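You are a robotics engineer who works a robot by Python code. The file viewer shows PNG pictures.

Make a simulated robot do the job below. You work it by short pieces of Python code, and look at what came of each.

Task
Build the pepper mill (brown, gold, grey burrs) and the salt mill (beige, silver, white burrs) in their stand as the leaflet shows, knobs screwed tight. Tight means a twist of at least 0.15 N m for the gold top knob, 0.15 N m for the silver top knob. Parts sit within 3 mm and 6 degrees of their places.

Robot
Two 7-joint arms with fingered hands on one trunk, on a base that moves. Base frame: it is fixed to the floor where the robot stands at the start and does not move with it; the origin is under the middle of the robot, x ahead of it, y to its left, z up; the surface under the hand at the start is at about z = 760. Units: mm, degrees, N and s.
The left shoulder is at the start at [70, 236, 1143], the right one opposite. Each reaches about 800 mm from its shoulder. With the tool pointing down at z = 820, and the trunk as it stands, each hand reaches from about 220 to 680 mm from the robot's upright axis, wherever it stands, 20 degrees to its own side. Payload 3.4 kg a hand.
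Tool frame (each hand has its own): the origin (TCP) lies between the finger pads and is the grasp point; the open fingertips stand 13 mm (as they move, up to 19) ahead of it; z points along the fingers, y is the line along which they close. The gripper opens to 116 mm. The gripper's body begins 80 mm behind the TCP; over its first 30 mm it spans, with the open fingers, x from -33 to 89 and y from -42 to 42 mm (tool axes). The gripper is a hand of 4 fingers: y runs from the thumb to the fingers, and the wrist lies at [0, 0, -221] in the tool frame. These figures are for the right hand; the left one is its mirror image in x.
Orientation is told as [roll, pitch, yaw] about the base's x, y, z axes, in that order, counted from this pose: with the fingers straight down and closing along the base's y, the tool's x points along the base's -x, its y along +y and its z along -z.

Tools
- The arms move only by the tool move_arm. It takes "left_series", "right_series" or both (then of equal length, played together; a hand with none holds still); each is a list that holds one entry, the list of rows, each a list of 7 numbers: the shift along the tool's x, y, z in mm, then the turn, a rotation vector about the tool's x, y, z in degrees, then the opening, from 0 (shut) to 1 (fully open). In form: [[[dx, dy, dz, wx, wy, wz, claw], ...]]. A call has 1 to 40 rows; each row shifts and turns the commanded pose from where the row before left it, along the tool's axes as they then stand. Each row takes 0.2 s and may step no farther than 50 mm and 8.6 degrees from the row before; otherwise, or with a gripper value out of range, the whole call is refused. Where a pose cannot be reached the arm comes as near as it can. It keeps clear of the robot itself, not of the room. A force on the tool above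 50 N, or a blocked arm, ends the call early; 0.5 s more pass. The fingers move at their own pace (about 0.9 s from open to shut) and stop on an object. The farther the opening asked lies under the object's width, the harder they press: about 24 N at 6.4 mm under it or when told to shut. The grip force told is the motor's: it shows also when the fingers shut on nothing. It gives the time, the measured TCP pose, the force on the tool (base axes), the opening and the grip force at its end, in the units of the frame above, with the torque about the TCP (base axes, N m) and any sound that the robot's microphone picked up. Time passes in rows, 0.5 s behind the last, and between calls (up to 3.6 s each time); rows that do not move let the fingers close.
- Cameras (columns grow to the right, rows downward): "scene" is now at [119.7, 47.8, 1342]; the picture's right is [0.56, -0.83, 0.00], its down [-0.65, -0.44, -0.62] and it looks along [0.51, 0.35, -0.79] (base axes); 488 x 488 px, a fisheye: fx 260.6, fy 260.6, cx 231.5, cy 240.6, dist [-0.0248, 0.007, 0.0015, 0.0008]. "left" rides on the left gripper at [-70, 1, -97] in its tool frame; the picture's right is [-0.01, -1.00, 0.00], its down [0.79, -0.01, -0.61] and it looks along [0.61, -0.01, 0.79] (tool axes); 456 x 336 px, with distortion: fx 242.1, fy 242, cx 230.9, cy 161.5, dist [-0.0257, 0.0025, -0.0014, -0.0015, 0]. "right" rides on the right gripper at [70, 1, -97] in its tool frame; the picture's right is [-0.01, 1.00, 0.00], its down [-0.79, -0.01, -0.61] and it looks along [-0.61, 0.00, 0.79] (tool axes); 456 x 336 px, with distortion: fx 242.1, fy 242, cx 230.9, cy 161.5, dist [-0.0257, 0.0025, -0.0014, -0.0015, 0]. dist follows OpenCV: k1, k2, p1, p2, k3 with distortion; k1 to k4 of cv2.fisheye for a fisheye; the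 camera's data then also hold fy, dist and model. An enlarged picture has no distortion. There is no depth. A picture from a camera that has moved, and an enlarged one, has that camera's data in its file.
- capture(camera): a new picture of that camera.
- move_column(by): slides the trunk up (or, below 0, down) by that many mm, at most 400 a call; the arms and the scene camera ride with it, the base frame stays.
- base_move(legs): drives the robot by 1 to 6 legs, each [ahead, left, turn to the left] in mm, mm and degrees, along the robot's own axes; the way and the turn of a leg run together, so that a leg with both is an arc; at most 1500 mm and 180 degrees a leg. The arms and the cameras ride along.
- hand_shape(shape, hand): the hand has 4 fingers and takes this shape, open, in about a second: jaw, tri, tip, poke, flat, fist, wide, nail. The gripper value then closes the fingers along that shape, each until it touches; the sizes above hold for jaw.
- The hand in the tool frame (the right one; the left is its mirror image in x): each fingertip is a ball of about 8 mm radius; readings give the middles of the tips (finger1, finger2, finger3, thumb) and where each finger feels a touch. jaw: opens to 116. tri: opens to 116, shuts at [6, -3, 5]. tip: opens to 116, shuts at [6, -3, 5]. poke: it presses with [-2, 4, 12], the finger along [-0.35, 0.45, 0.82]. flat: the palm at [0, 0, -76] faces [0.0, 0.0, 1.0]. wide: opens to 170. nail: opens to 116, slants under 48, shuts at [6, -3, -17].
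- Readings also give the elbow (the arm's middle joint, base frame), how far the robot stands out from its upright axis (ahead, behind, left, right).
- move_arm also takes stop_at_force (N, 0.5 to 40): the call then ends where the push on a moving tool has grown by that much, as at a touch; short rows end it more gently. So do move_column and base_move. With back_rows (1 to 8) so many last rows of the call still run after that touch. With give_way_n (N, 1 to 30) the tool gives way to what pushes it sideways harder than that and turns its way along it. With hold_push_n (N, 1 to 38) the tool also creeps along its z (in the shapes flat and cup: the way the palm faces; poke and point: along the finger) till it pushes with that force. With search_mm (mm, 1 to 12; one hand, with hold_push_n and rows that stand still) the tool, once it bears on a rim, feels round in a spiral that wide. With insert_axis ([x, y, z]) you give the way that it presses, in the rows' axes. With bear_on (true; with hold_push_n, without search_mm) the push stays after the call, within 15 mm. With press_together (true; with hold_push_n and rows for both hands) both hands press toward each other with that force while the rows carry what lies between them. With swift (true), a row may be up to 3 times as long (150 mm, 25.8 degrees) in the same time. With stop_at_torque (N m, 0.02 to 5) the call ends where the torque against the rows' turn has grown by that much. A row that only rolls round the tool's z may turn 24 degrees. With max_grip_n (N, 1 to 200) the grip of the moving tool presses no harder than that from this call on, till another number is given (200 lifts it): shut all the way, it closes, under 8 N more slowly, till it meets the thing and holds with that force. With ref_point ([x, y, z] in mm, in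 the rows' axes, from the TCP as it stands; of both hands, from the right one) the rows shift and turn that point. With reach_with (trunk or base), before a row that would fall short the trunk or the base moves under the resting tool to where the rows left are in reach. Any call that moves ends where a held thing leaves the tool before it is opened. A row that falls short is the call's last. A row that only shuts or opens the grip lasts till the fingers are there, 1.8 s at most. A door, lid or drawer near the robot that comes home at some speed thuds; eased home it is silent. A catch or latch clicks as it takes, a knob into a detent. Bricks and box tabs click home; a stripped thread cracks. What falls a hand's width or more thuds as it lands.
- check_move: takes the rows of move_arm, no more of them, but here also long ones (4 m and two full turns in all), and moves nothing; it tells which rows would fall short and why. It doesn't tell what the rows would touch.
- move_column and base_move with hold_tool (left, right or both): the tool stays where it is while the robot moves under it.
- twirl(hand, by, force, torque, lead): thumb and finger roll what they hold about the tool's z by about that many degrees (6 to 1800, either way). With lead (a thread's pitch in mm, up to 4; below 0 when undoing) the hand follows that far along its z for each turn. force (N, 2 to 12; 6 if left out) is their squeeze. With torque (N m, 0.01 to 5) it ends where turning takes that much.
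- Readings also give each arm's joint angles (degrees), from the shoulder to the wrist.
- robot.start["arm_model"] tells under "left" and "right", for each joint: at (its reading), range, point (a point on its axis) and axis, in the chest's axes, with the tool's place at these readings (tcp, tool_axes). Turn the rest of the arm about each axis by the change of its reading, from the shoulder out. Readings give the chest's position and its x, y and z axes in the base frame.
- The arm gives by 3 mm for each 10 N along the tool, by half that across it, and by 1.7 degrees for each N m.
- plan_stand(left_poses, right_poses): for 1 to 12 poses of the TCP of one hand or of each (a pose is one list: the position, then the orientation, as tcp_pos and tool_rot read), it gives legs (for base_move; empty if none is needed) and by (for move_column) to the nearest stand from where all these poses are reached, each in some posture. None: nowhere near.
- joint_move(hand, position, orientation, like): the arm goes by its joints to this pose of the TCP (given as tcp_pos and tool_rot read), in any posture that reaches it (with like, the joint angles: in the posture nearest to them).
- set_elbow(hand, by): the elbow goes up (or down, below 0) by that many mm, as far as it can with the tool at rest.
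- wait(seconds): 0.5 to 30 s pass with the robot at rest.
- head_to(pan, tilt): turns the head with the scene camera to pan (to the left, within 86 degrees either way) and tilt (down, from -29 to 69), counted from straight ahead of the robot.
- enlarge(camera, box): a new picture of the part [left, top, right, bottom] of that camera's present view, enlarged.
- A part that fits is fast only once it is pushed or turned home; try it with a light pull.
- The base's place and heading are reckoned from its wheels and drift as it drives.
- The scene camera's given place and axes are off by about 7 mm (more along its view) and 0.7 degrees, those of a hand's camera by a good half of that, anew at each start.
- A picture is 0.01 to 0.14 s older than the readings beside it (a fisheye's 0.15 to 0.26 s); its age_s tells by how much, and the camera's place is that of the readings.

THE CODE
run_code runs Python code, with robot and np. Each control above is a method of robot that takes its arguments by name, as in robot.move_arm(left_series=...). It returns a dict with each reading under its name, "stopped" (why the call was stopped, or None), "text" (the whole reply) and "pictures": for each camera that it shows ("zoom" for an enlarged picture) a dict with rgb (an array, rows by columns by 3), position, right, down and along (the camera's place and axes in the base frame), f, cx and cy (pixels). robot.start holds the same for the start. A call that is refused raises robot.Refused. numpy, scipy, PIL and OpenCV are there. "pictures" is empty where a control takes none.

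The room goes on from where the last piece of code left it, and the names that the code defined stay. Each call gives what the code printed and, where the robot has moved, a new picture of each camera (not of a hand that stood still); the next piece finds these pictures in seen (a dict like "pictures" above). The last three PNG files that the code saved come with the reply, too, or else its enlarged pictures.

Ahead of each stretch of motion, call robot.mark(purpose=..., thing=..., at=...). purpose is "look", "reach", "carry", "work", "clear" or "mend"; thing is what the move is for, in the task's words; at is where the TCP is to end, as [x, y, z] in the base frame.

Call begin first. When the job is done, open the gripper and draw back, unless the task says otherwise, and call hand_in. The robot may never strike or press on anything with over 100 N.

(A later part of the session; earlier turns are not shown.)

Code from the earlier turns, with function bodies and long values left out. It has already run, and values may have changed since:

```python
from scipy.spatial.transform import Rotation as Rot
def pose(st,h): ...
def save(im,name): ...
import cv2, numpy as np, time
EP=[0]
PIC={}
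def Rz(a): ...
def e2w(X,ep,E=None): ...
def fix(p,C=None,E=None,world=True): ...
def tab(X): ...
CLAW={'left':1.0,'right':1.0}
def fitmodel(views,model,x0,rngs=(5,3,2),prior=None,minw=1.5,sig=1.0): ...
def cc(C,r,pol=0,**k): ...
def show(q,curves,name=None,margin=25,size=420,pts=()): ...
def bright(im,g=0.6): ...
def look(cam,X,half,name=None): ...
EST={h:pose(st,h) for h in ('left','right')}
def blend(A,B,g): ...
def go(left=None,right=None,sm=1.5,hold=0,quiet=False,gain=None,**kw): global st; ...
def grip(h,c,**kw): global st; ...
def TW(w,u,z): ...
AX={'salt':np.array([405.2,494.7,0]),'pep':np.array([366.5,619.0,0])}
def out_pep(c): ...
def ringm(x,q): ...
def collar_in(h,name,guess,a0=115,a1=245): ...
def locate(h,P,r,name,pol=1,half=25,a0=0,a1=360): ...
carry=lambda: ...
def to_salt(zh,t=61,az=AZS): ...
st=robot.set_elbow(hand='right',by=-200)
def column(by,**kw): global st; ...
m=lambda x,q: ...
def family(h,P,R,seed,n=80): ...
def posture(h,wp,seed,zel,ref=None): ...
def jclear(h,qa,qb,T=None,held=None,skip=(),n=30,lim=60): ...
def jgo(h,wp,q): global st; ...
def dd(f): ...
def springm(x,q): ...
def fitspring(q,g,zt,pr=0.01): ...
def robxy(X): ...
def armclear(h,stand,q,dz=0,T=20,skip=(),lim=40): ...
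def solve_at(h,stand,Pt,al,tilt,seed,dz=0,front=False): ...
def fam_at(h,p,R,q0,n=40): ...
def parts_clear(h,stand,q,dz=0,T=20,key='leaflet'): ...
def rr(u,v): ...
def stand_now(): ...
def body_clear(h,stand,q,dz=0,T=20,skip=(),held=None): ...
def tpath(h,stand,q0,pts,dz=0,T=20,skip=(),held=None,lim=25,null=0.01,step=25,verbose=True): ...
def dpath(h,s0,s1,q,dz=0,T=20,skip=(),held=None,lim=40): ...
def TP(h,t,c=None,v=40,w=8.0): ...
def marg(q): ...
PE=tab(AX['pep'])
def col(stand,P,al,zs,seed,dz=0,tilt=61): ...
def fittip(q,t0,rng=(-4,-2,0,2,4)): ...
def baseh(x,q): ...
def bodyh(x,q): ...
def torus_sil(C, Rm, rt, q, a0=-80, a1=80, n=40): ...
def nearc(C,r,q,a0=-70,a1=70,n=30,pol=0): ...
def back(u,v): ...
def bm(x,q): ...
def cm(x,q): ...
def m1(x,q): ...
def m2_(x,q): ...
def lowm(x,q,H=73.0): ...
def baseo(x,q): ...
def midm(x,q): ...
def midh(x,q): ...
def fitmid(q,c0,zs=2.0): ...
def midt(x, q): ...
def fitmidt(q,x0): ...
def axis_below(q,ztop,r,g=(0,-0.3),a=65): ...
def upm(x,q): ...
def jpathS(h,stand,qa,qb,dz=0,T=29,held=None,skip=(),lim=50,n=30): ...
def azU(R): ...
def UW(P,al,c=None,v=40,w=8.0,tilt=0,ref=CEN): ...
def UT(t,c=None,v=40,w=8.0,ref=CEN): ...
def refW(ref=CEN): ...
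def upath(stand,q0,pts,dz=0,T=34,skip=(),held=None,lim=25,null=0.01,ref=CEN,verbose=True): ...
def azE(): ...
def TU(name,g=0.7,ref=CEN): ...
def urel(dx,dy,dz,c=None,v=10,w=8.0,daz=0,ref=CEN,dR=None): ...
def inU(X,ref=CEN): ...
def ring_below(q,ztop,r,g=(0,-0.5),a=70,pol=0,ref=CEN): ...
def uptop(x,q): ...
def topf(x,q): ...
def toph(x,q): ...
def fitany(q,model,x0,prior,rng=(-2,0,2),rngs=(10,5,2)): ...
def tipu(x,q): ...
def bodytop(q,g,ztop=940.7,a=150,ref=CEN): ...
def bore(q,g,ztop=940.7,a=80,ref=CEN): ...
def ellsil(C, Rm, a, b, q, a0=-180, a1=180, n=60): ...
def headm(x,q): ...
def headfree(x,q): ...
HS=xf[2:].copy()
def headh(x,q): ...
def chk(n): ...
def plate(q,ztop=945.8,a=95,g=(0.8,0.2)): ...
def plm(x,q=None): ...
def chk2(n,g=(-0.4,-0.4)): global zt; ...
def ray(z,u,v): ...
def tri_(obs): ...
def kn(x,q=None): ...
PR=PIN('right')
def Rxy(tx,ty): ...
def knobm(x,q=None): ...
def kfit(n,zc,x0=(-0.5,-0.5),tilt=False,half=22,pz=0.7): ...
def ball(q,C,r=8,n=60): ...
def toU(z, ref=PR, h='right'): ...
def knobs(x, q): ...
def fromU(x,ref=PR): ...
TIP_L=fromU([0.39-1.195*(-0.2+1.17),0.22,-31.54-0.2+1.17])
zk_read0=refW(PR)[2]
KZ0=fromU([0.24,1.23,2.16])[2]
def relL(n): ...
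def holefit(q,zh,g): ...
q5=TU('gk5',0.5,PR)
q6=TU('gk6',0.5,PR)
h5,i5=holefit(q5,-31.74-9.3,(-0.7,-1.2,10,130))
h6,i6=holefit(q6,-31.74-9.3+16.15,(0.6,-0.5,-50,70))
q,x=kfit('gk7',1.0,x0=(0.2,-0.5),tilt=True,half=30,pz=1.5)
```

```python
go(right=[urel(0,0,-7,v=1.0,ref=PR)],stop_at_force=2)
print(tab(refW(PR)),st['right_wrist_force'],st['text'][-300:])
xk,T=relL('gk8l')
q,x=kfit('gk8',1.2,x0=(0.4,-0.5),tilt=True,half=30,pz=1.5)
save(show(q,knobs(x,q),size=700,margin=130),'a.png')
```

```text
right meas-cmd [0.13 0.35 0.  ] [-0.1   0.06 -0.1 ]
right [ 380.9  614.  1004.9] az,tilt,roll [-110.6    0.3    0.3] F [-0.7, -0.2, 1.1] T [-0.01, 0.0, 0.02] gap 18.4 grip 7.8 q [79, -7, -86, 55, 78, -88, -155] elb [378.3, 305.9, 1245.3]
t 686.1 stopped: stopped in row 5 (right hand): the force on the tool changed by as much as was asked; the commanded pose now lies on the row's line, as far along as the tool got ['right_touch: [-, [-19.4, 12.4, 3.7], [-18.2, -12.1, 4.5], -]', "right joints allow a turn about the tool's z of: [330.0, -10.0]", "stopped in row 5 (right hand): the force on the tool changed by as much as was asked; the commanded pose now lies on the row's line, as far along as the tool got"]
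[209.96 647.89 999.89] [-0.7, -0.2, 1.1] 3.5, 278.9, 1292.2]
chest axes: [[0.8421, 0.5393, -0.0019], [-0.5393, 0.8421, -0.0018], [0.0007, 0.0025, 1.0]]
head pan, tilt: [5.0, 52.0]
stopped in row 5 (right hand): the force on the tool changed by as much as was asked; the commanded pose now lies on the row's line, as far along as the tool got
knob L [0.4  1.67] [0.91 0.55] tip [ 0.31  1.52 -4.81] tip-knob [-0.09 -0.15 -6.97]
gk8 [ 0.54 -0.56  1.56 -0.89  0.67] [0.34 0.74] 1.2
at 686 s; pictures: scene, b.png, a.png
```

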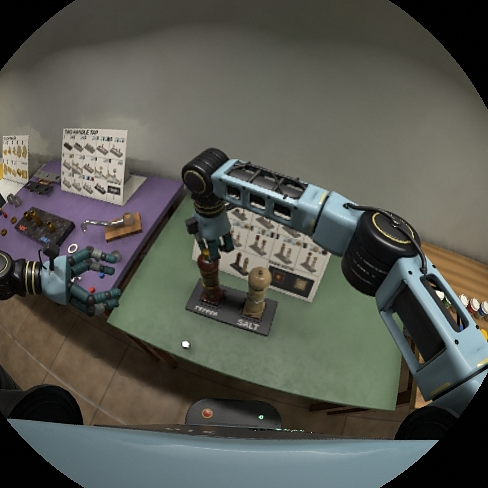

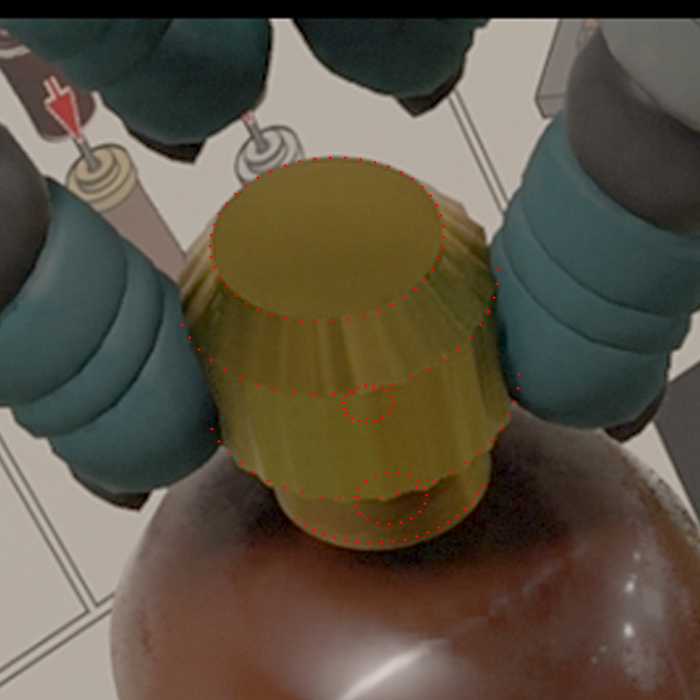

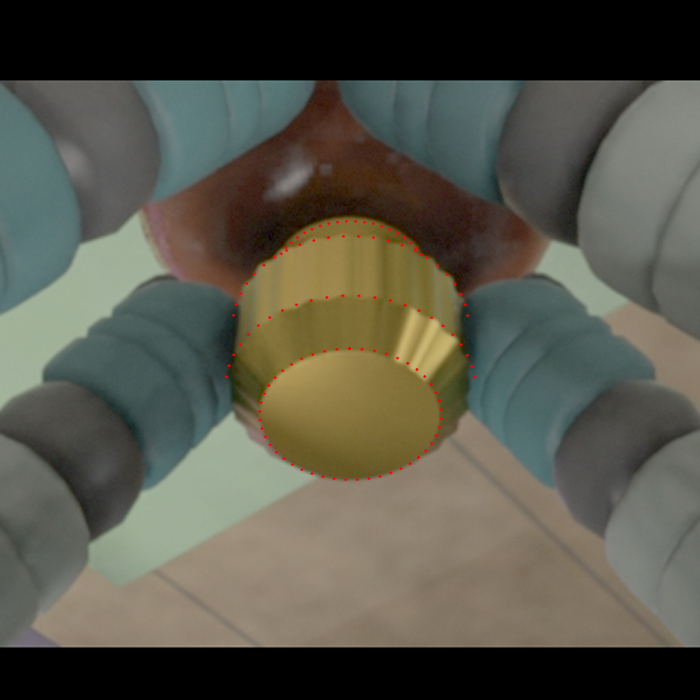

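```python
def angs(total,mx=16):
    s=np.sign(total);T=abs(total)
    n=int(np.ceil(T/mx))+1
    w=np.ones(n);w[0]=w[-1]=0.5
    return list(s*T*w/w.sum())
KREF={'right':np.array([-18.8,0,5.]),'left':np.array([18.8,0,5.])}
def turn(h,total,c,mx=16,pre=(),post=(),**kw):
    global st
    A=angs(total,mx)
    rows=[list(r) for r in pre]+[[0,0,0,0,0,float(a_),float(c)] for a_ in A]+[list(r) for r in post]
    q7=st[h+'_joint angles'][6]; p0,R0=EST[h]; m0=pose(st,h)
    st=robot.move_arm(**{h+'_series':[rows]},ref_point=[float(v) for v in KREF[h]],**kw)
    m=pose(st,h)
    done=sum(A)
    if st['stopped']:
        d_=np.degrees(Rot.from_matrix(R0.T@m[1]).as_rotvec()[2]); dq=st[h+'_joint angles'][6]-q7
        done=d_+360*round((dq-d_)/360)
    sh=sum((np.array(r[:3],float) for r in pre),np.zeros(3))
    P=p0+R0@(KREF[h]+sh); R1=R0@Rz(done); P=P+R1@sum((np.array(r[:3],float) for r in post),np.zeros(3))
    tgt=(P-R1@KREF[h],R1)
    if 'hold_push_n' in kw: tgt[0][2]=m[0][2]
    EST[h]=blend(tgt,m,0.2); CLAW[h]=rows[-1][6]
    Pm=m[0]+m[1]@KREF[h]
    F=np.array(st[h+'_wrist_force']);Tq=np.array(st[h+'_wrist_torque'])+np.cross((m[0]-Pm)/1000,F)
    print(h,'turned',round(done,1),'axis meas',np.round(tab(e2w(Pm,EP[0])),1),'F',F,'Tz',round(Tq[2],3),'gap',st[h+'_finger_gap'],'grip',st[h+'_grasp_force'],'q',np.round(st[h+'_joint angles']).astype(int).tolist(),'t',st['clock'],st['stopped'])
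    print('   touch',st.get(h+'_touch'),[l for l in st['text'].split('\n') if 'sound' in l or 'heard' in l])
    return done
print(np.round(Rz(90),2), e2w(np.array([0,0,0.]),EP[0]))
robot.mark(purpose="work",thing="gold top knob",at=[round(float(v)) for v in TW(PE[0]+19,PE[1],1004)])
try:
    turn('right',316,0.12,mx=16,hold_push_n=2.5,stop_at_torque=0.12)
except robot.Refused as ex:
    print('refused',ex)
```

```text
[[ 0. -1.  0.]
 [ 1.  0.  0.]
 [ 0.  0.  1.]] [-3.21  1.67  0.  ]
refused row 2 steps farther than a row can; nothing moved
at 686 s; pictures: scene
```

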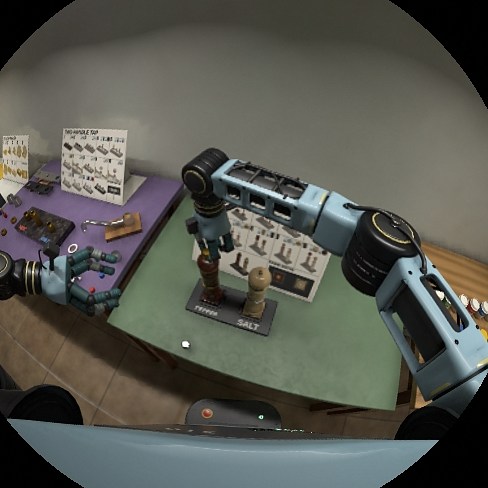

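```python
turn('right',316,0.12,mx=8.5,hold_push_n=2.5,stop_at_torque=0.12)
q,x=kfit('gk9',1.5,x0=(0.5,-0.5),tilt=True,half=30,pz=1.5)
save(show(q,knobs(x,q),size=600,margin=130),'a.png')
zl=look('left',TW(PE[0],PE[1],990),26,'gk9l'); save(bright(zl['rgb'],0.6),'b.png')
```

```text
right turned 316.0 axis meas [210.7 647.5 997.8] F [-0.7  0.3  2.7] Tz 0.06 gap 18.4 grip 8.3 q [62, -18, -52, 47, 38, -101, 150] t 694.6 None
   touch [None, [-17.9, 11.5, 3.5], [-17.6, -11.6, 4.1], None] []
gk9 [ 0.22 -0.41  2.48 -1.02 -0.  ] [0.34 0.73] 1.5
at 695 s; pictures: scene, right, a.png, b.png
```

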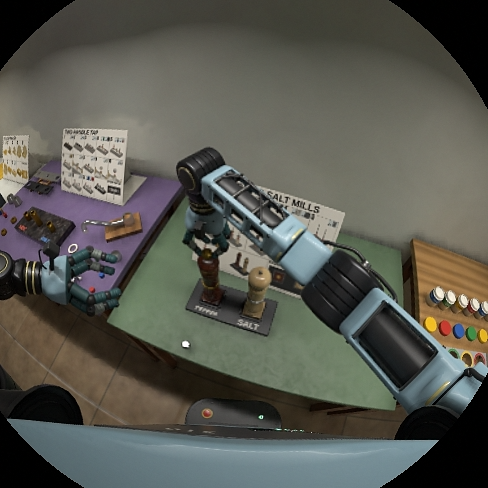

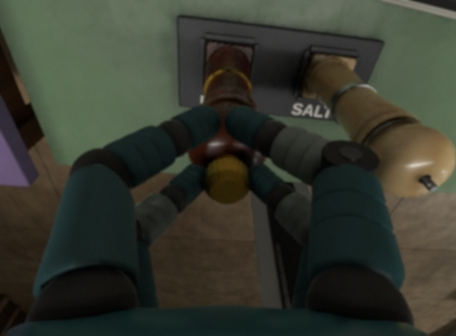

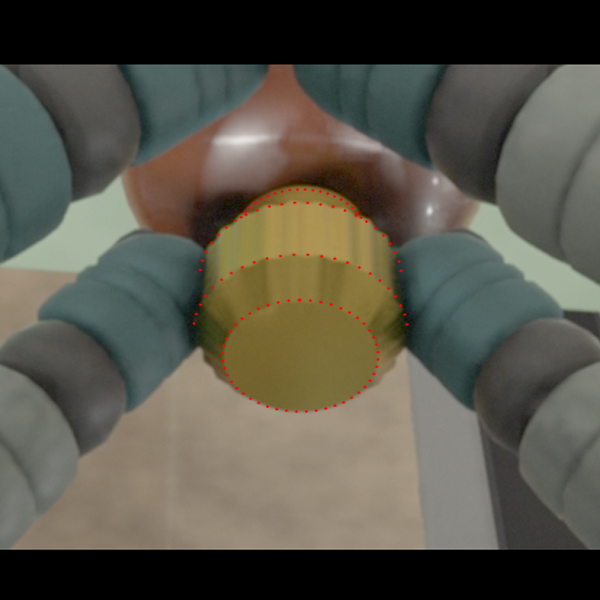

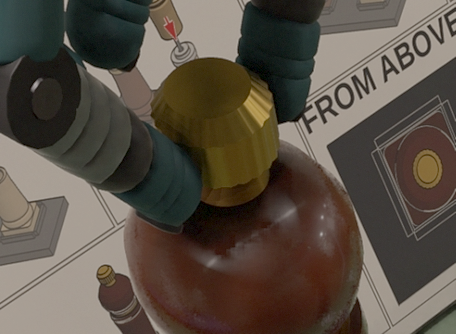

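```python
print(st['right_elbow'])
def kh(name,ax,zk0,hz=965.9,showit=None):
    z=fix(PIC[name]) if isinstance(name,str) else name
    z=dict(z); z['rgb']=bright(z['rgb'],0.55)
    mh=lambda x,q:[headh([x[0],x[1],hz,0,0],q)[1]]
    best=None
    for dx in (-2,0,2):
        for dy in (-2,0,2):
            xh,eh=fitmodel([z],mh,[ax[0]+dx,ax[1]+dy],(12,6,3),prior=np.array([9,9.]))
            if best is None or eh[0]-eh[1]<best[1][0]-best[1][1]: best=(xh,eh)
    xh,eh=best
    v=z['position'][:2]-xh; v/=np.linalg.norm(v); s=np.array([-v[1],v[0]])
    mk=lambda x,q:knobs([*(xh+s*x[0]),x[1]],q)
    best=None
    for dz in (-2,0,2):
        xk,ek=fitmodel([z],mk,[0,zk0+dz],(14,7,3),prior=np.array([3,9.]))
        if best is None or ek[0]-ek[1]<best[1][0]-best[1][1]: best=(xk,ek)
    xk,ek=best
    print('head',np.round(xh,2),np.round(eh,2),'knob side,z',np.round(xk,2),np.round(ek,2),'foot above head top',round(xk[1]-13.2-hz-HS[3],2))
    if showit: save(show(z,mh(xh,z)+mk(xk,z),size=600,margin=10),showit)
    return xh,xk
kh('gk8l',AX['pep'],1002,showit='a.png'); kh('gk9l',AX['pep'],1001,showit='b.png')
```

```text
[327.3, 329.5, 1193.2]
head [366.06 620.54] [1.01 0.5 ] knob side,z [   0.55 1003.35] [0.73 0.61] foot above head top 5.03
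head [365.92 620.23] [0.8  0.55] knob side,z [   0.49 1002.38] [0.67 0.63] foot above head top 4.07
at 695 s; pictures: a.png, b.png
```

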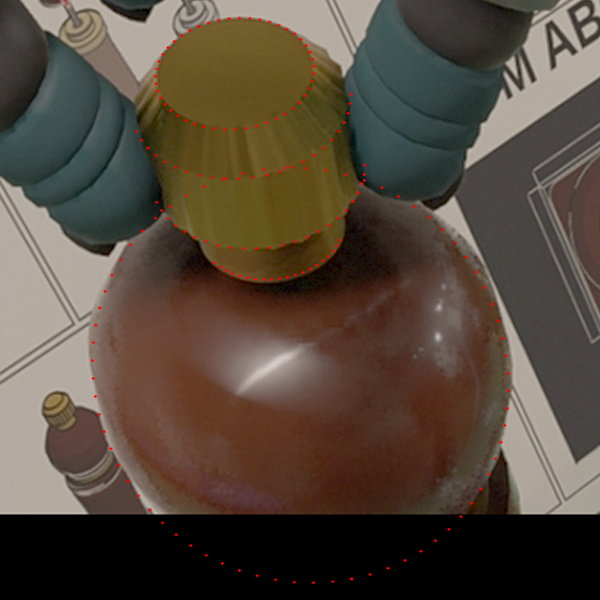

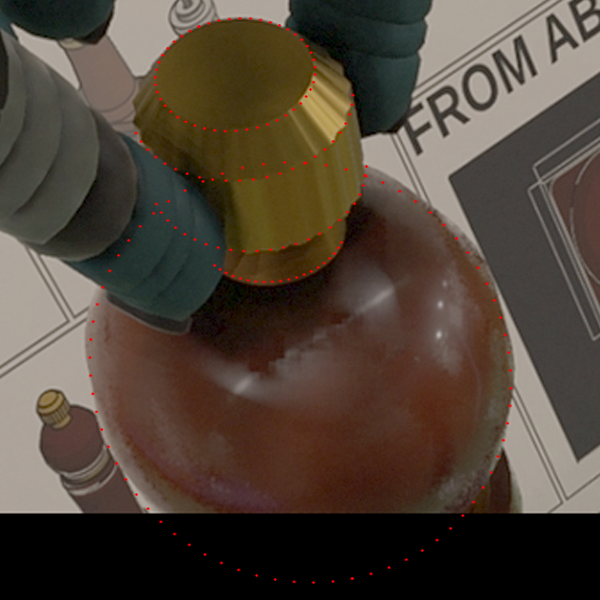

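```python
turn('right',-316,0.36,mx=20,pre=[[0,0,0,0,0,0,0.36],[0,0,-1.5,0,0,0,0.36]],post=[[0,0,0,0,0,0,0.29]],swift=True)
q,x=kfit('gk10',0.5,x0=(0.2,-0.5),tilt=False,half=30,pz=1.5)
save(show(q,knobs(x,q),size=600,margin=130),'a.png')
look('left',TW(PE[0],PE[1],985),30,'gk10l'); kh('gk10l',AX['pep'],1002,showit='b.png'); print(st['right_elbow'])
```

```text
right turned -316.0 axis meas [212.  647.9 997.5] F [ 0.2 -0.5 -0.3] Tz 0.003 gap 33.2 grip 0.1 q [76, -7, -82, 55, 73, -90, -155] t 700.2 None
   touch None []
gk10 [-0.35 -0.58  1.92] [0.44 0.77] 0.5
head [366.1  620.06] [1.09 0.46] knob side,z [   0.55 1002.16] [0.78 0.6 ] foot above head top 3.84
[375.4, 304.4, 1234.7]
at 700 s; pictures: scene, right, a.png, b.png
```

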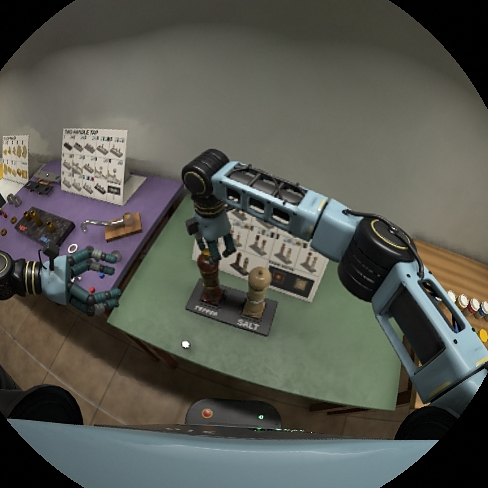

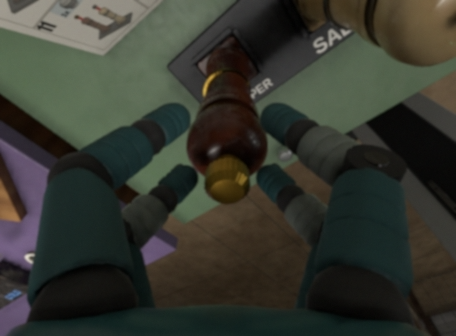

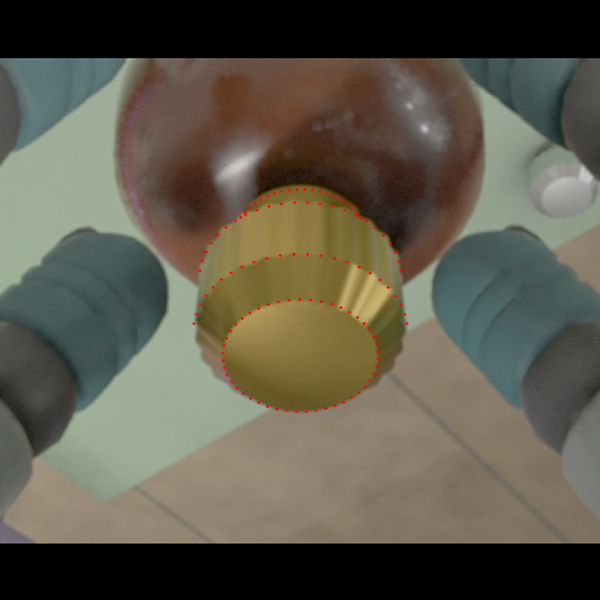

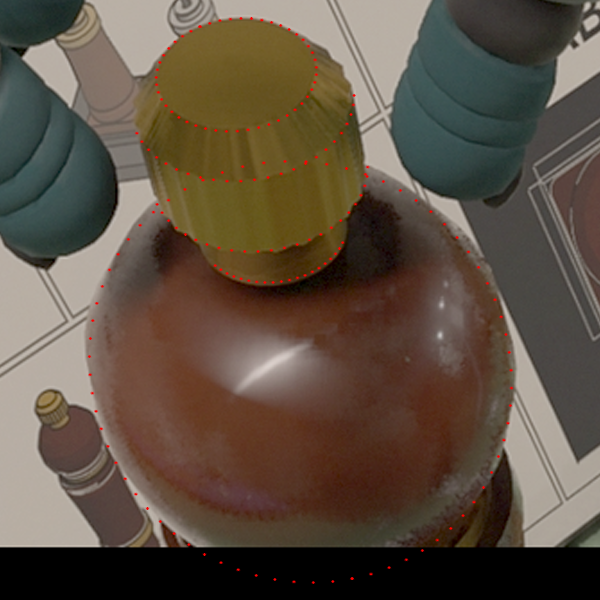

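```python
def turn(h,total,c,mx=16,pre=(),post=(),dz=0.0,**kw):
    global st
    A=angs(total,mx)
    rows=[list(r) for r in pre]+[[0,0,float(dz*a_/total),0,0,float(a_),float(c)] for a_ in A]+[list(r) for r in post]
    q7=st[h+'_joint angles'][6]; p0,R0=EST[h]
    st=robot.move_arm(**{h+'_series':[rows]},ref_point=[float(v) for v in KREF[h]],**kw)
    m=pose(st,h)
    done=sum(A)
    if st['stopped']:
        d_=np.degrees(Rot.from_matrix(R0.T@m[1]).as_rotvec()[2]); dq=st[h+'_joint angles'][6]-q7
        done=d_+360*round((dq-d_)/360)
    sh=sum((np.array(r[:3],float) for r in pre),np.zeros(3))+[0,0,dz*done/total]
    P=p0+R0@(KREF[h]+sh); R1=R0@Rz(done)
    if not st['stopped']: P=P+R1@sum((np.array(r[:3],float) for r in post),np.zeros(3))
    tgt=(P-R1@KREF[h],R1)
    if 'hold_push_n' in kw: tgt[0][2]=m[0][2]
    EST[h]=blend(tgt,m,0.2); CLAW[h]=c if st['stopped'] else rows[-1][6]
    Pm=m[0]+m[1]@KREF[h]
    F=np.array(st[h+'_wrist_force']);Tq=np.array(st[h+'_wrist_torque'])+np.cross((m[0]-Pm)/1000,F)
    print(h,'turned',round(done,1),'axis meas',np.round(tab(e2w(Pm,EP[0])),1),'F',F,'Tz',round(Tq[2],3),'gap',st[h+'_finger_gap'],'grip',st[h+'_grasp_force'],'q',np.round(st[h+'_joint angles']).astype(int).tolist(),'t',st['clock'],st['stopped'])
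    print('   touch',st.get(h+'_touch'),[l for l in st['text'].split('\n') if 'sound' in l or 'heard' in l])
    return done
try:
    turn('right',316,0.12,mx=14,dz=0.9,pre=[[0,0,0,0,0,0,0.12]],swift=True,stop_at_torque=0.1,max_grip_n=10)
except robot.Refused as ex: print('refused',ex)
q,x=kfit('gk11',1.8,x0=(0.0,-0.5),tilt=False,half=30,pz=1.5)
look('left',TW(PE[0],PE[1],985),30,'gk11l'); kh('gk11l',AX['pep'],1001,showit='b.png'); print(st['right_elbow'])
```

```text
right turned 316.0 axis meas [210.  648.1 998.4] F [-0.3  0.1 -3.2] Tz 0.044 gap 17.8 grip 10.3 q [64, -16, -56, 48, 43, -100, 152] t 706.9 None
   touch [None, [-18.0, 12.3, 3.9], [-18.8, -12.2, 4.3], None] []
gk11 [-0.37 -0.33  1.82] [0.65 0.68] 1.8
head [365.65 620.45] [0.76 0.56] knob side,z [   0.45 1001.43] [0.71 0.61] foot above head top 3.12
[334.5, 324.7, 1194.9]
at 707 s; pictures: scene, right, b.png
```

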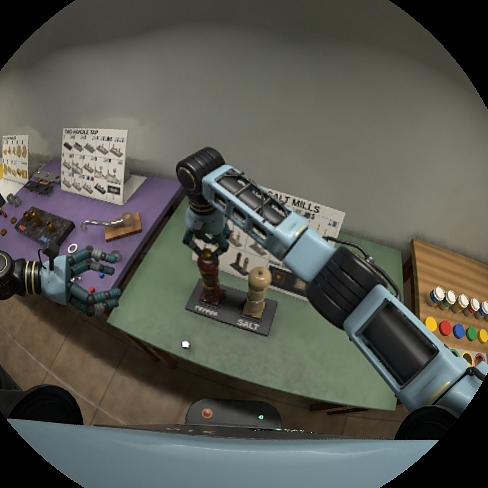

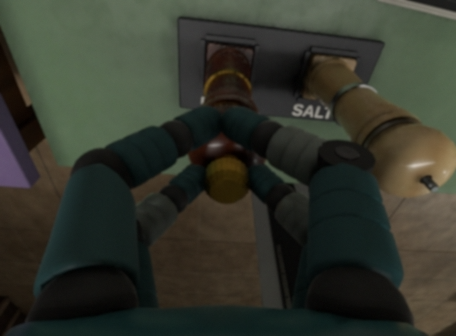

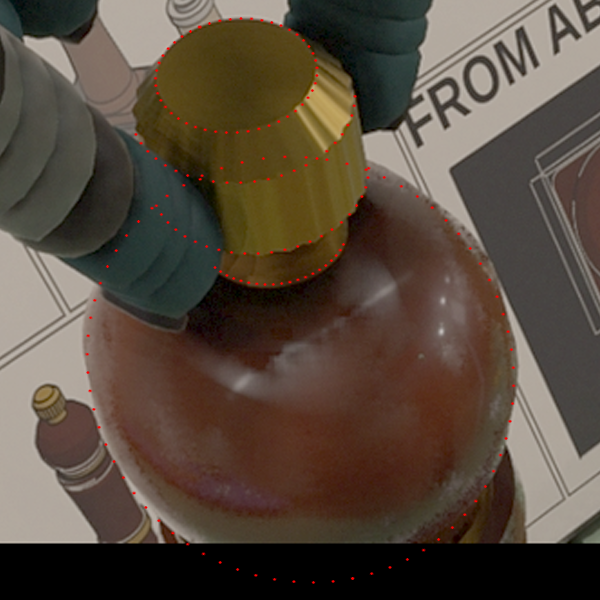

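```python
turn('right',-316,0.36,mx=22,pre=[[0,0,0,0,0,0,0.36]],post=[[0,0,0,0,0,0,0.29]],swift=True)
q,x=kfit('gk12',1.2,x0=(0.0,-0.5),tilt=False,half=30,pz=1.5)
look('left',TW(PE[0],PE[1],985),30,'gk12l'); kh('gk12l',AX['pep'],1001,showit='b.png'); print(st['right_elbow'])
```

```text
right turned -316.0 axis meas [211.5 647.  999.2] F [0.2 0.6 0.5] Tz 0.052 gap 32.8 grip 0.1 q [77, -8, -83, 55, 74, -90, -155] t 711.9 None
   touch None []
gk12 [-0.3  -1.01  0.25] [0.49 0.76] 1.2
head [366.92 619.29] [0.87 0.54] knob side,z [  -0.03 1000.35] [0.68 0.63] foot above head top 2.04
[373.5, 304.6, 1237.8]
at 712 s; pictures: scene, right, b.png
```

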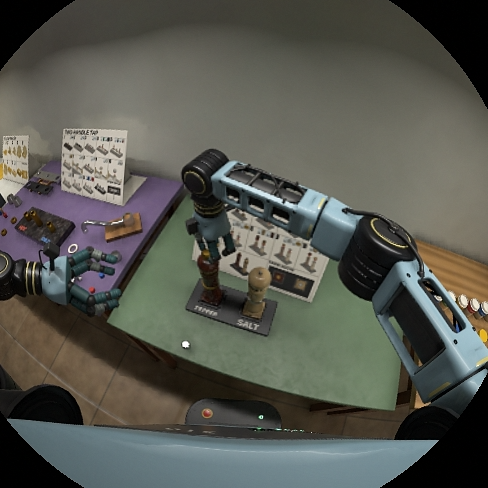

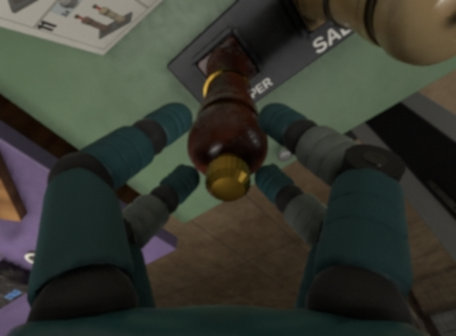

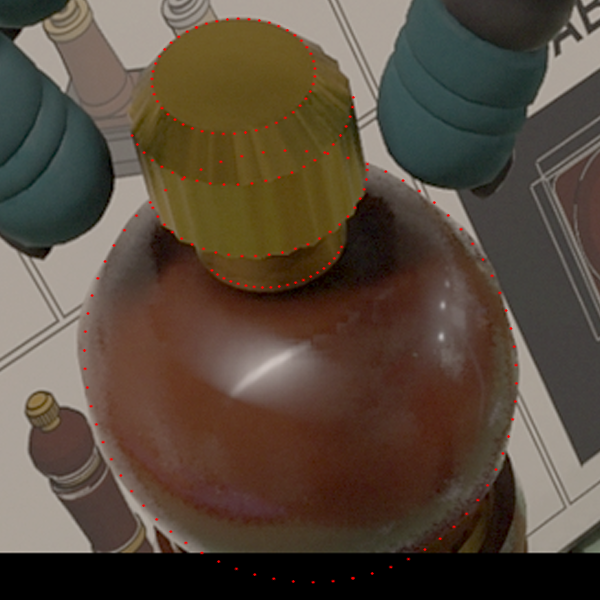

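```python
turn('right',316,0.12,mx=14,dz=2.1,pre=[[0,0,0,0,0,0,0.12]],swift=True,stop_at_torque=0.1,max_grip_n=10)
q,x=kfit('gk13',0.5,x0=(0.0,-0.5),tilt=False,half=30,pz=1.5)
look('left',TW(PE[0],PE[1],985),30,'gk13l'); kh('gk13l',AX['pep'],1000,showit='b.png'); print(st['right_elbow'])
```

```text
right turned 316.0 axis meas [211.3 647.4 998.1] F [-1.9  0.3  2.2] Tz 0.019 gap 15.0 grip 0.0 q [64, -17, -55, 48, 42, -100, 151] t 718.5 None
   touch [None, [-18.9, 12.3, 5.7], [-17.8, -12.5, 4.9], None] []
gk13 [-0.61 -0.21  1.19] [0.66 0.62] 0.5
head [367.07 619.16] [1.09 0.46] knob side,z [  0.14 999.63] [0.77 0.59] foot above head top 1.31
[335.0, 327.6, 1192.5]
at 719 s; pictures: scene, right, b.png
```

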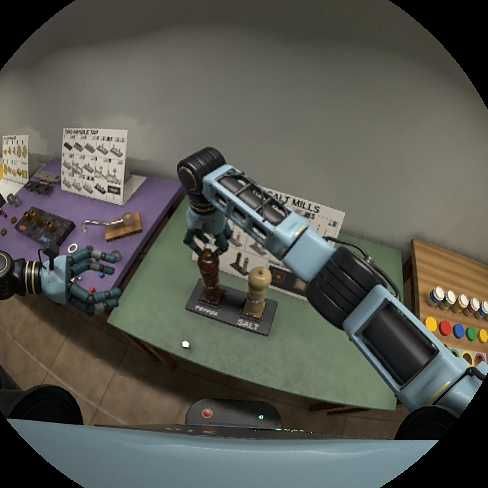

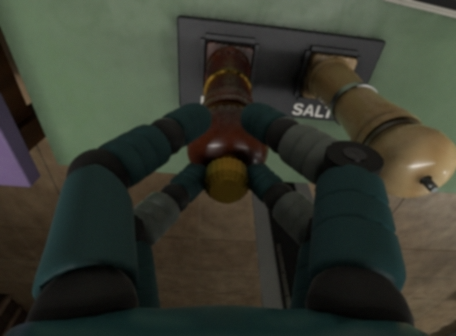

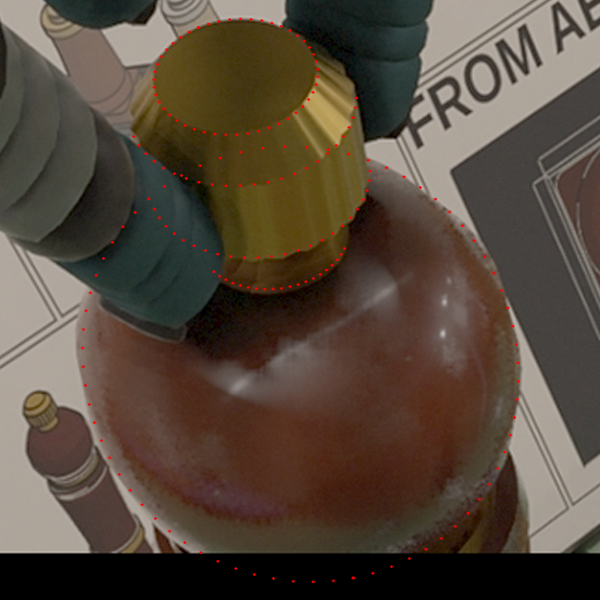

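```python
turn('right',-316,0.36,mx=22,dz=-0.6,pre=[[0,0,0,0,0,0,0.36]],post=[[0,0,0,0,0,0,0.29]],swift=True)
q,x=kfit('gk14',0.5,x0=(0.0,-0.5),tilt=False,half=30,pz=1.5)
look('left',TW(PE[0],PE[1],985),30,'gk14l'); kh('gk14l',AX['pep'],1000,showit='b.png'); print(st['right_elbow'])
```

```text
right turned -316.0 axis meas [211.1 648.6 997.6] F [ 0.1 -0.4 -0.2] Tz 0.024 gap 32.3 grip 0.1 q [77, -7, -83, 55, 74, -90, -155] t 723.5 None
   touch None []
gk14 [-0.76 -1.12  0.69] [0.43 0.76] 0.5
head [366.9  619.21] [1.23 0.44] knob side,z [  0.04 999.49] [0.71 0.68] foot above head top 1.18
[374.3, 306.7, 1236.6]
at 723 s; pictures: scene, right, b.png
```

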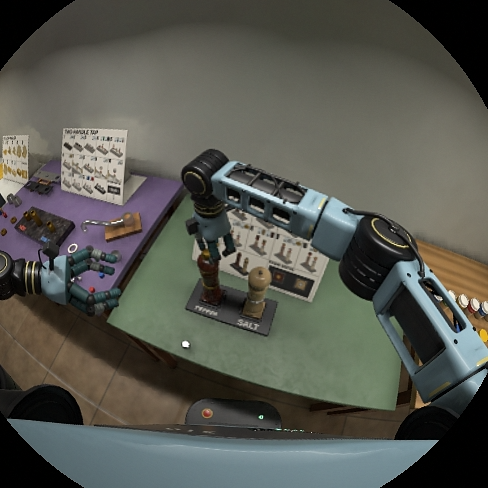

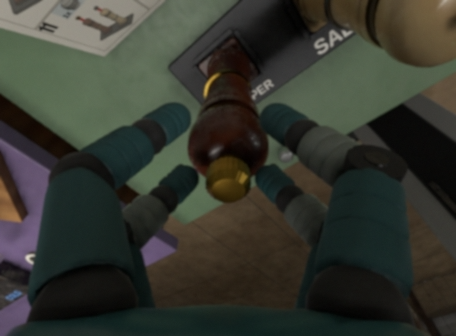

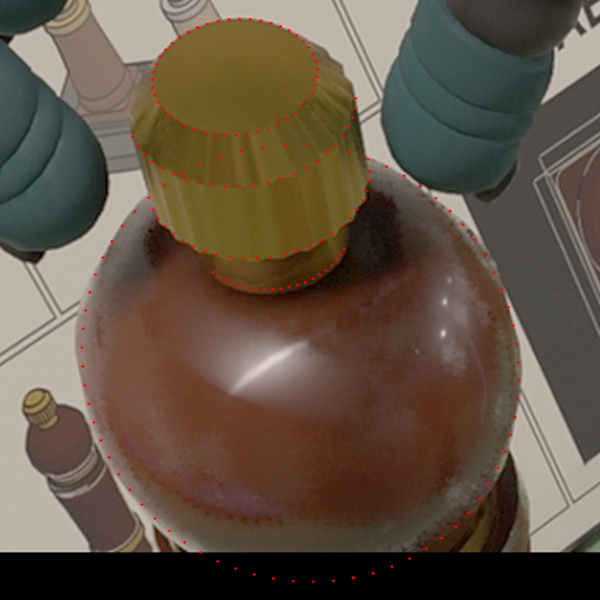

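```python
S0=look('scene',TW(210,585,765),150,'stand0')
turn('right',316,0.0,mx=10,dz=1.8,pre=[[-0.8,0.6,0,0,0,0,0.27],[0,0,0,0,0,0,0.0]],swift=True,stop_at_torque=0.1,max_grip_n=12)
print(st['right_fingertips'])
q,x=kfit('gk15',0.8,x0=(0.0,-0.5),tilt=False,half=30,pz=1.5)
look('left',TW(PE[0],PE[1],985),30,'gk15l'); kh('gk15l',AX['pep'],999,showit='b.png'); print(st['right_elbow'])
```

```text
right turned 316.0 axis meas [209.5 647.8 994.7] F [-1.   0.9  4.5] Tz 0.063 gap 3.1 grip 11.6 q [63, -17, -56, 48, 42, -100, 152] t 732.4 None
   touch [None, [-18.2, 12.7, 3.7], [-18.8, -13.3, 3.6], None] []
[[18.6, 7.6, 3.6], [-19.2, 18.3, 4.0], [-18.6, -17.1, 4.0], [18.1, -4.1, 4.4]]
gk15 [ 0.15 -0.89  3.02] [0.7  0.63] 0.8
head [366.01 619.46] [0.95 0.51] knob side,z [  0.41 999.74] [0.61 0.65] foot above head top 1.42
[334.3, 325.4, 1194.1]
at 732 s; pictures: scene, right, b.png
```

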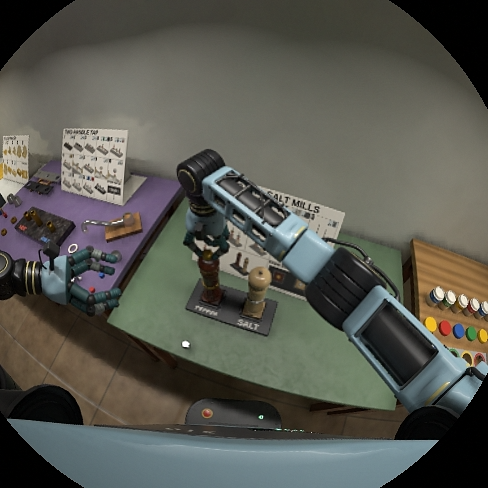

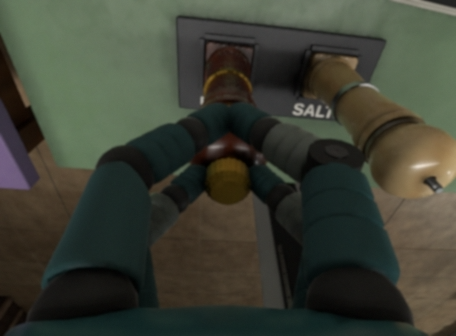

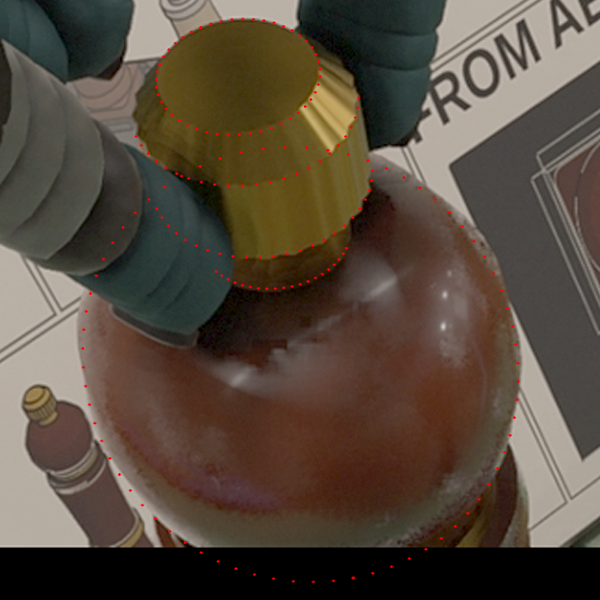

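```python
turn('right',-316,0.36,mx=22,dz=-2.0,pre=[[0,0,0,0,0,0,0.36]],post=[[0,0,0,0,0,0,0.29]],swift=True)
q,x=kfit('gk16',0.8,x0=(0.0,-0.5),tilt=False,half=30,pz=1.5)
look('left',TW(PE[0],PE[1],985),30,'gk16l')
def kh2(name,ax,zk0,hz=965.9,showit=None,pol=1,sc=1.012):
    z=dict(fix(PIC[name])); z['rgb']=bright(z['rgb'],0.55)
    def mh(x,q):
        X,X2,_=ellsil(np.array([x[0],x[1],hz]),HS[0]*sc,HS[1]*sc,HS[2]*sc,q,n=120); return [(X,X2,pol)]
    best=None
    for dx in (-1.5,0,1.5):
        for dy in (-1.5,0,1.5):
            xh,eh=fitmodel([z],mh,[ax[0]+dx,ax[1]+dy],(10,5,3),prior=np.array([9,9.]))
            if best is None or eh[0]-eh[1]<best[1][0]-best[1][1]: best=(xh,eh)
    xh,eh=best
    v=z['position'][:2]-xh; v/=np.linalg.norm(v); s=np.array([-v[1],v[0]])
    mk=lambda x,q:knobs([*(xh+s*x[0]),x[1]],q)
    best=None
    for dz in (-2,0,2):
        xk,ek=fitmodel([z],mk,[0,zk0+dz],(14,7,3),prior=np.array([3,9.]))
        if best is None or ek[0]-ek[1]<best[1][0]-best[1][1]: best=(xk,ek)
    xk,ek=best
    print(name,'head',np.round(xh,2),np.round(eh,2),'knob side,z',np.round(xk,2),np.round(ek,2),'foot above head top',round(xk[1]-13.2-hz-HS[3],2))
    if showit: save(show(z,mh(xh,z)+mk(xk,z),size=600,margin=10),showit)
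    return xh,xk
for n,z_ in (('gk8l',1003),('gk10l',1002),('gk12l',1001),('gk14l',1000),('gk16l',999)):
    kh2(n,AX['pep'],z_,showit='b.png' if n=='gk16l' else None)
```

```text
right turned -316.0 axis meas [211.3 648.  996.1] F [ 0.2  0.2 -0.5] Tz -0.005 gap 33.7 grip 0.1 q [76, -7, -82, 56, 72, -90, -155] t 737.9 None
   touch None []
gk16 [-0.02 -0.6   1.9 ] [0.46 0.76] 0.8
gk8l head [368.12 619.39] [0.77 0.62] knob side,z [   0.1  1001.62] [0.78 0.59] foot above head top 3.31
gk10l head [367.01 619.38] [1.18 0.39] knob side,z [   0.19 1001.32] [0.9  0.55] foot above head top 3.01
gk12l head [366.66 619.49] [1.22 0.42] knob side,z [   0.09 1000.59] [0.67 0.62] foot above head top 2.28
gk14l head [366.79 619.27] [1.21 0.44] knob side,z [  0.06 999.6 ] [0.71 0.68] foot above head top 1.28
gk16l head [367.01 619.23] [1.12 0.42] knob side,z [  0.03 998.6 ] [0.69 0.67] foot above head top 0.28
at 738 s; pictures: scene, right, b.png
```

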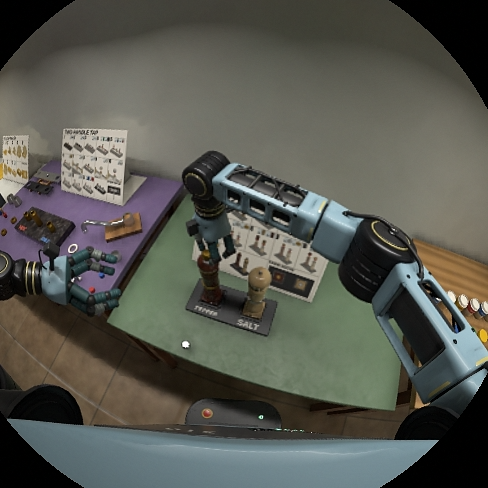

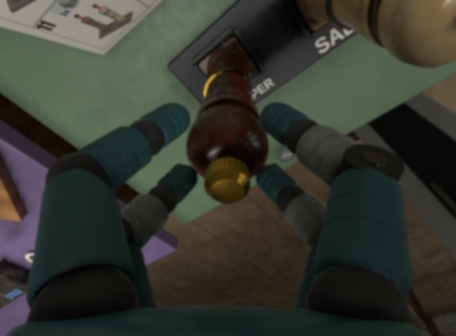

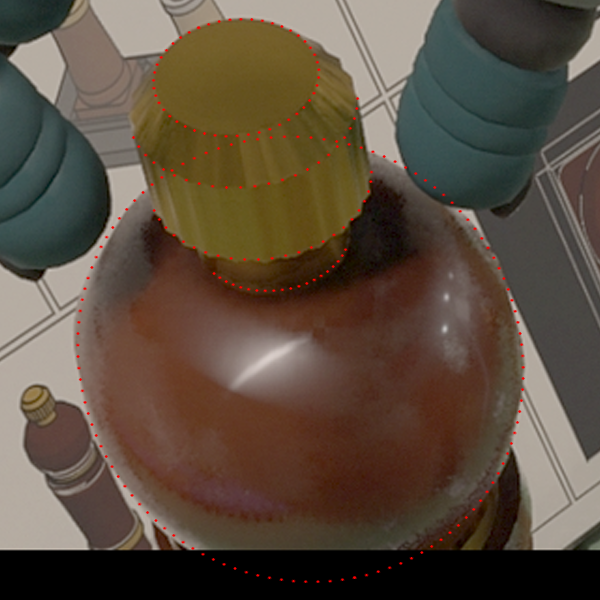

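```python
turn('right',316,0.0,mx=8.5,dz=1.4,pre=[[0,0,-1.0,0,0,0,0.27],[0,0,0,0,0,0,0.0]][:2],stop_at_torque=0.12,max_grip_n=20) if False else None
turn('right',310,0.0,mx=8.5,dz=1.4,pre=[[0,0,-1.0,0,0,0,0.27],[0,0,0,0,0,0,0.0]],stop_at_torque=0.12,max_grip_n=20)
print(st['right_fingertips'],st['right_wrist_torque'])
q,x=kfit('gk17',1.2,x0=(0.0,-0.5),tilt=False,half=30,pz=1.5)
look('left',TW(PE[0],PE[1],985),30,'gk17l'); kh2('gk17l',AX['pep'],998,showit='b.png')
```

```text
right turned 266.7 axis meas [210.9 647.5 995.6] F [0.6 0.8 0. ] Tz 0.094 gap 3.7 grip 19.9 q [66, -19, -60, 44, 47, -97, 104] t 747.2 stopped in row 35 (right hand): the torque grew by the amount asked; the commanded pose is now the measured one
   touch [None, [-19.6, 12.3, 4.7], [-19.0, -12.5, 3.9], None] []
[[18.9, 5.3, 4.7], [-18.8, 16.1, 3.7], [-18.9, -16.8, 3.6], [18.6, -4.6, 4.1]] [0.03, -0.03, 0.1]
gk17 [-5.83 -0.34  0.78] [0.62 0.62] 1.2
gk17l head [368.12 619.96] [0.87 0.57] knob side,z [  0.49 998.19] [0.88 0.56] foot above head top -0.13
at 747 s; pictures: scene, right, b.png
```

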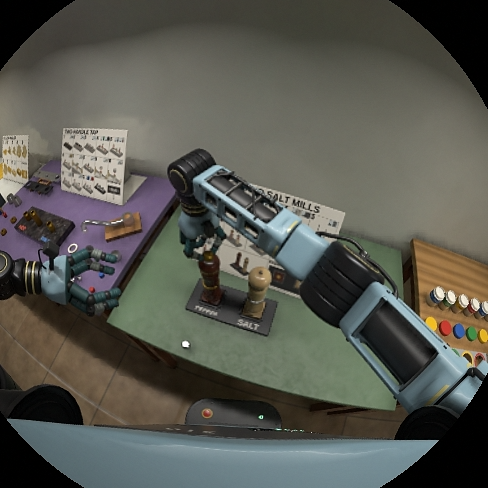

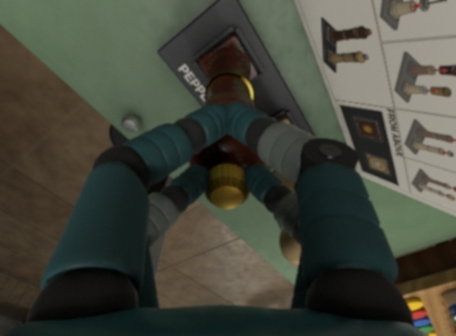

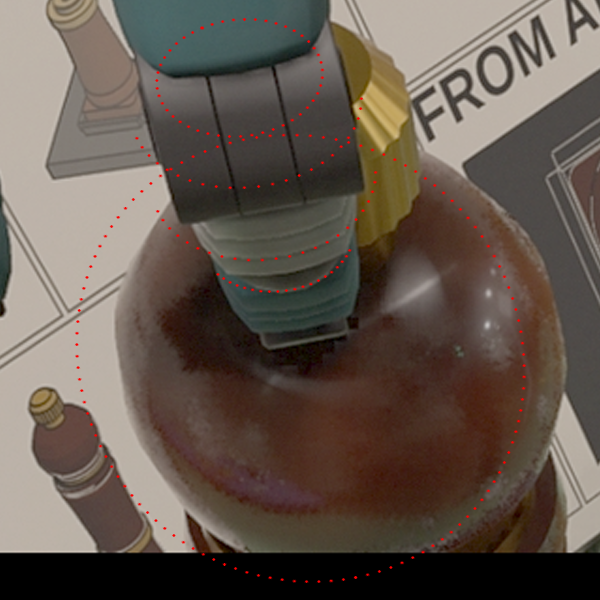

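```python
grip('right',0.30)
q,x=kfit('gk18',1.2,x0=(0.0,-0.5),tilt=False,half=30,pz=1.5)
save(show(q,knobs(x,q),size=600,margin=130),'a.png')
look('left',TW(PE[0],PE[1],985),30,'gk18l'); kh2('gk18l',AX['pep'],998,showit='b.png')
S1=look('scene',TW(210,585,765),150,'stand1')
save(np.hstack([S0['rgb'],S1['rgb']]),'c.png')
```

```text
right [ 369.4  638.3 1000.7] az,tilt,roll [-107.4    0.3    0. ] F [0.1, -0.6, -0.5] T [0.0, -0.02, 0.0] gap 34.5 grip 0.1 q [66, -19, -60, 44, 47, -97, 104] elb [328.7, 336.4, 1202.0]
t 748.4 stopped: None ["right joints allow a turn about the tool's z of: [70.0, -280.0]"]
[[19.3, 25.0, 5.6], [-19.3, 25.6, 4.7], [-19.1, -25.4, 4.0], [18.4, -25.0, 4.2]]
gk18 [ 0.02 -0.94  0.89] [0.41 0.72] 1.2
gk18l head [366.58 619.44] [1.03 0.48] knob side,z [ -0.09 998.57] [0.77 0.57] foot above head top 0.26
at 748 s; pictures: scene, right, a.png, b.png, c.png
```

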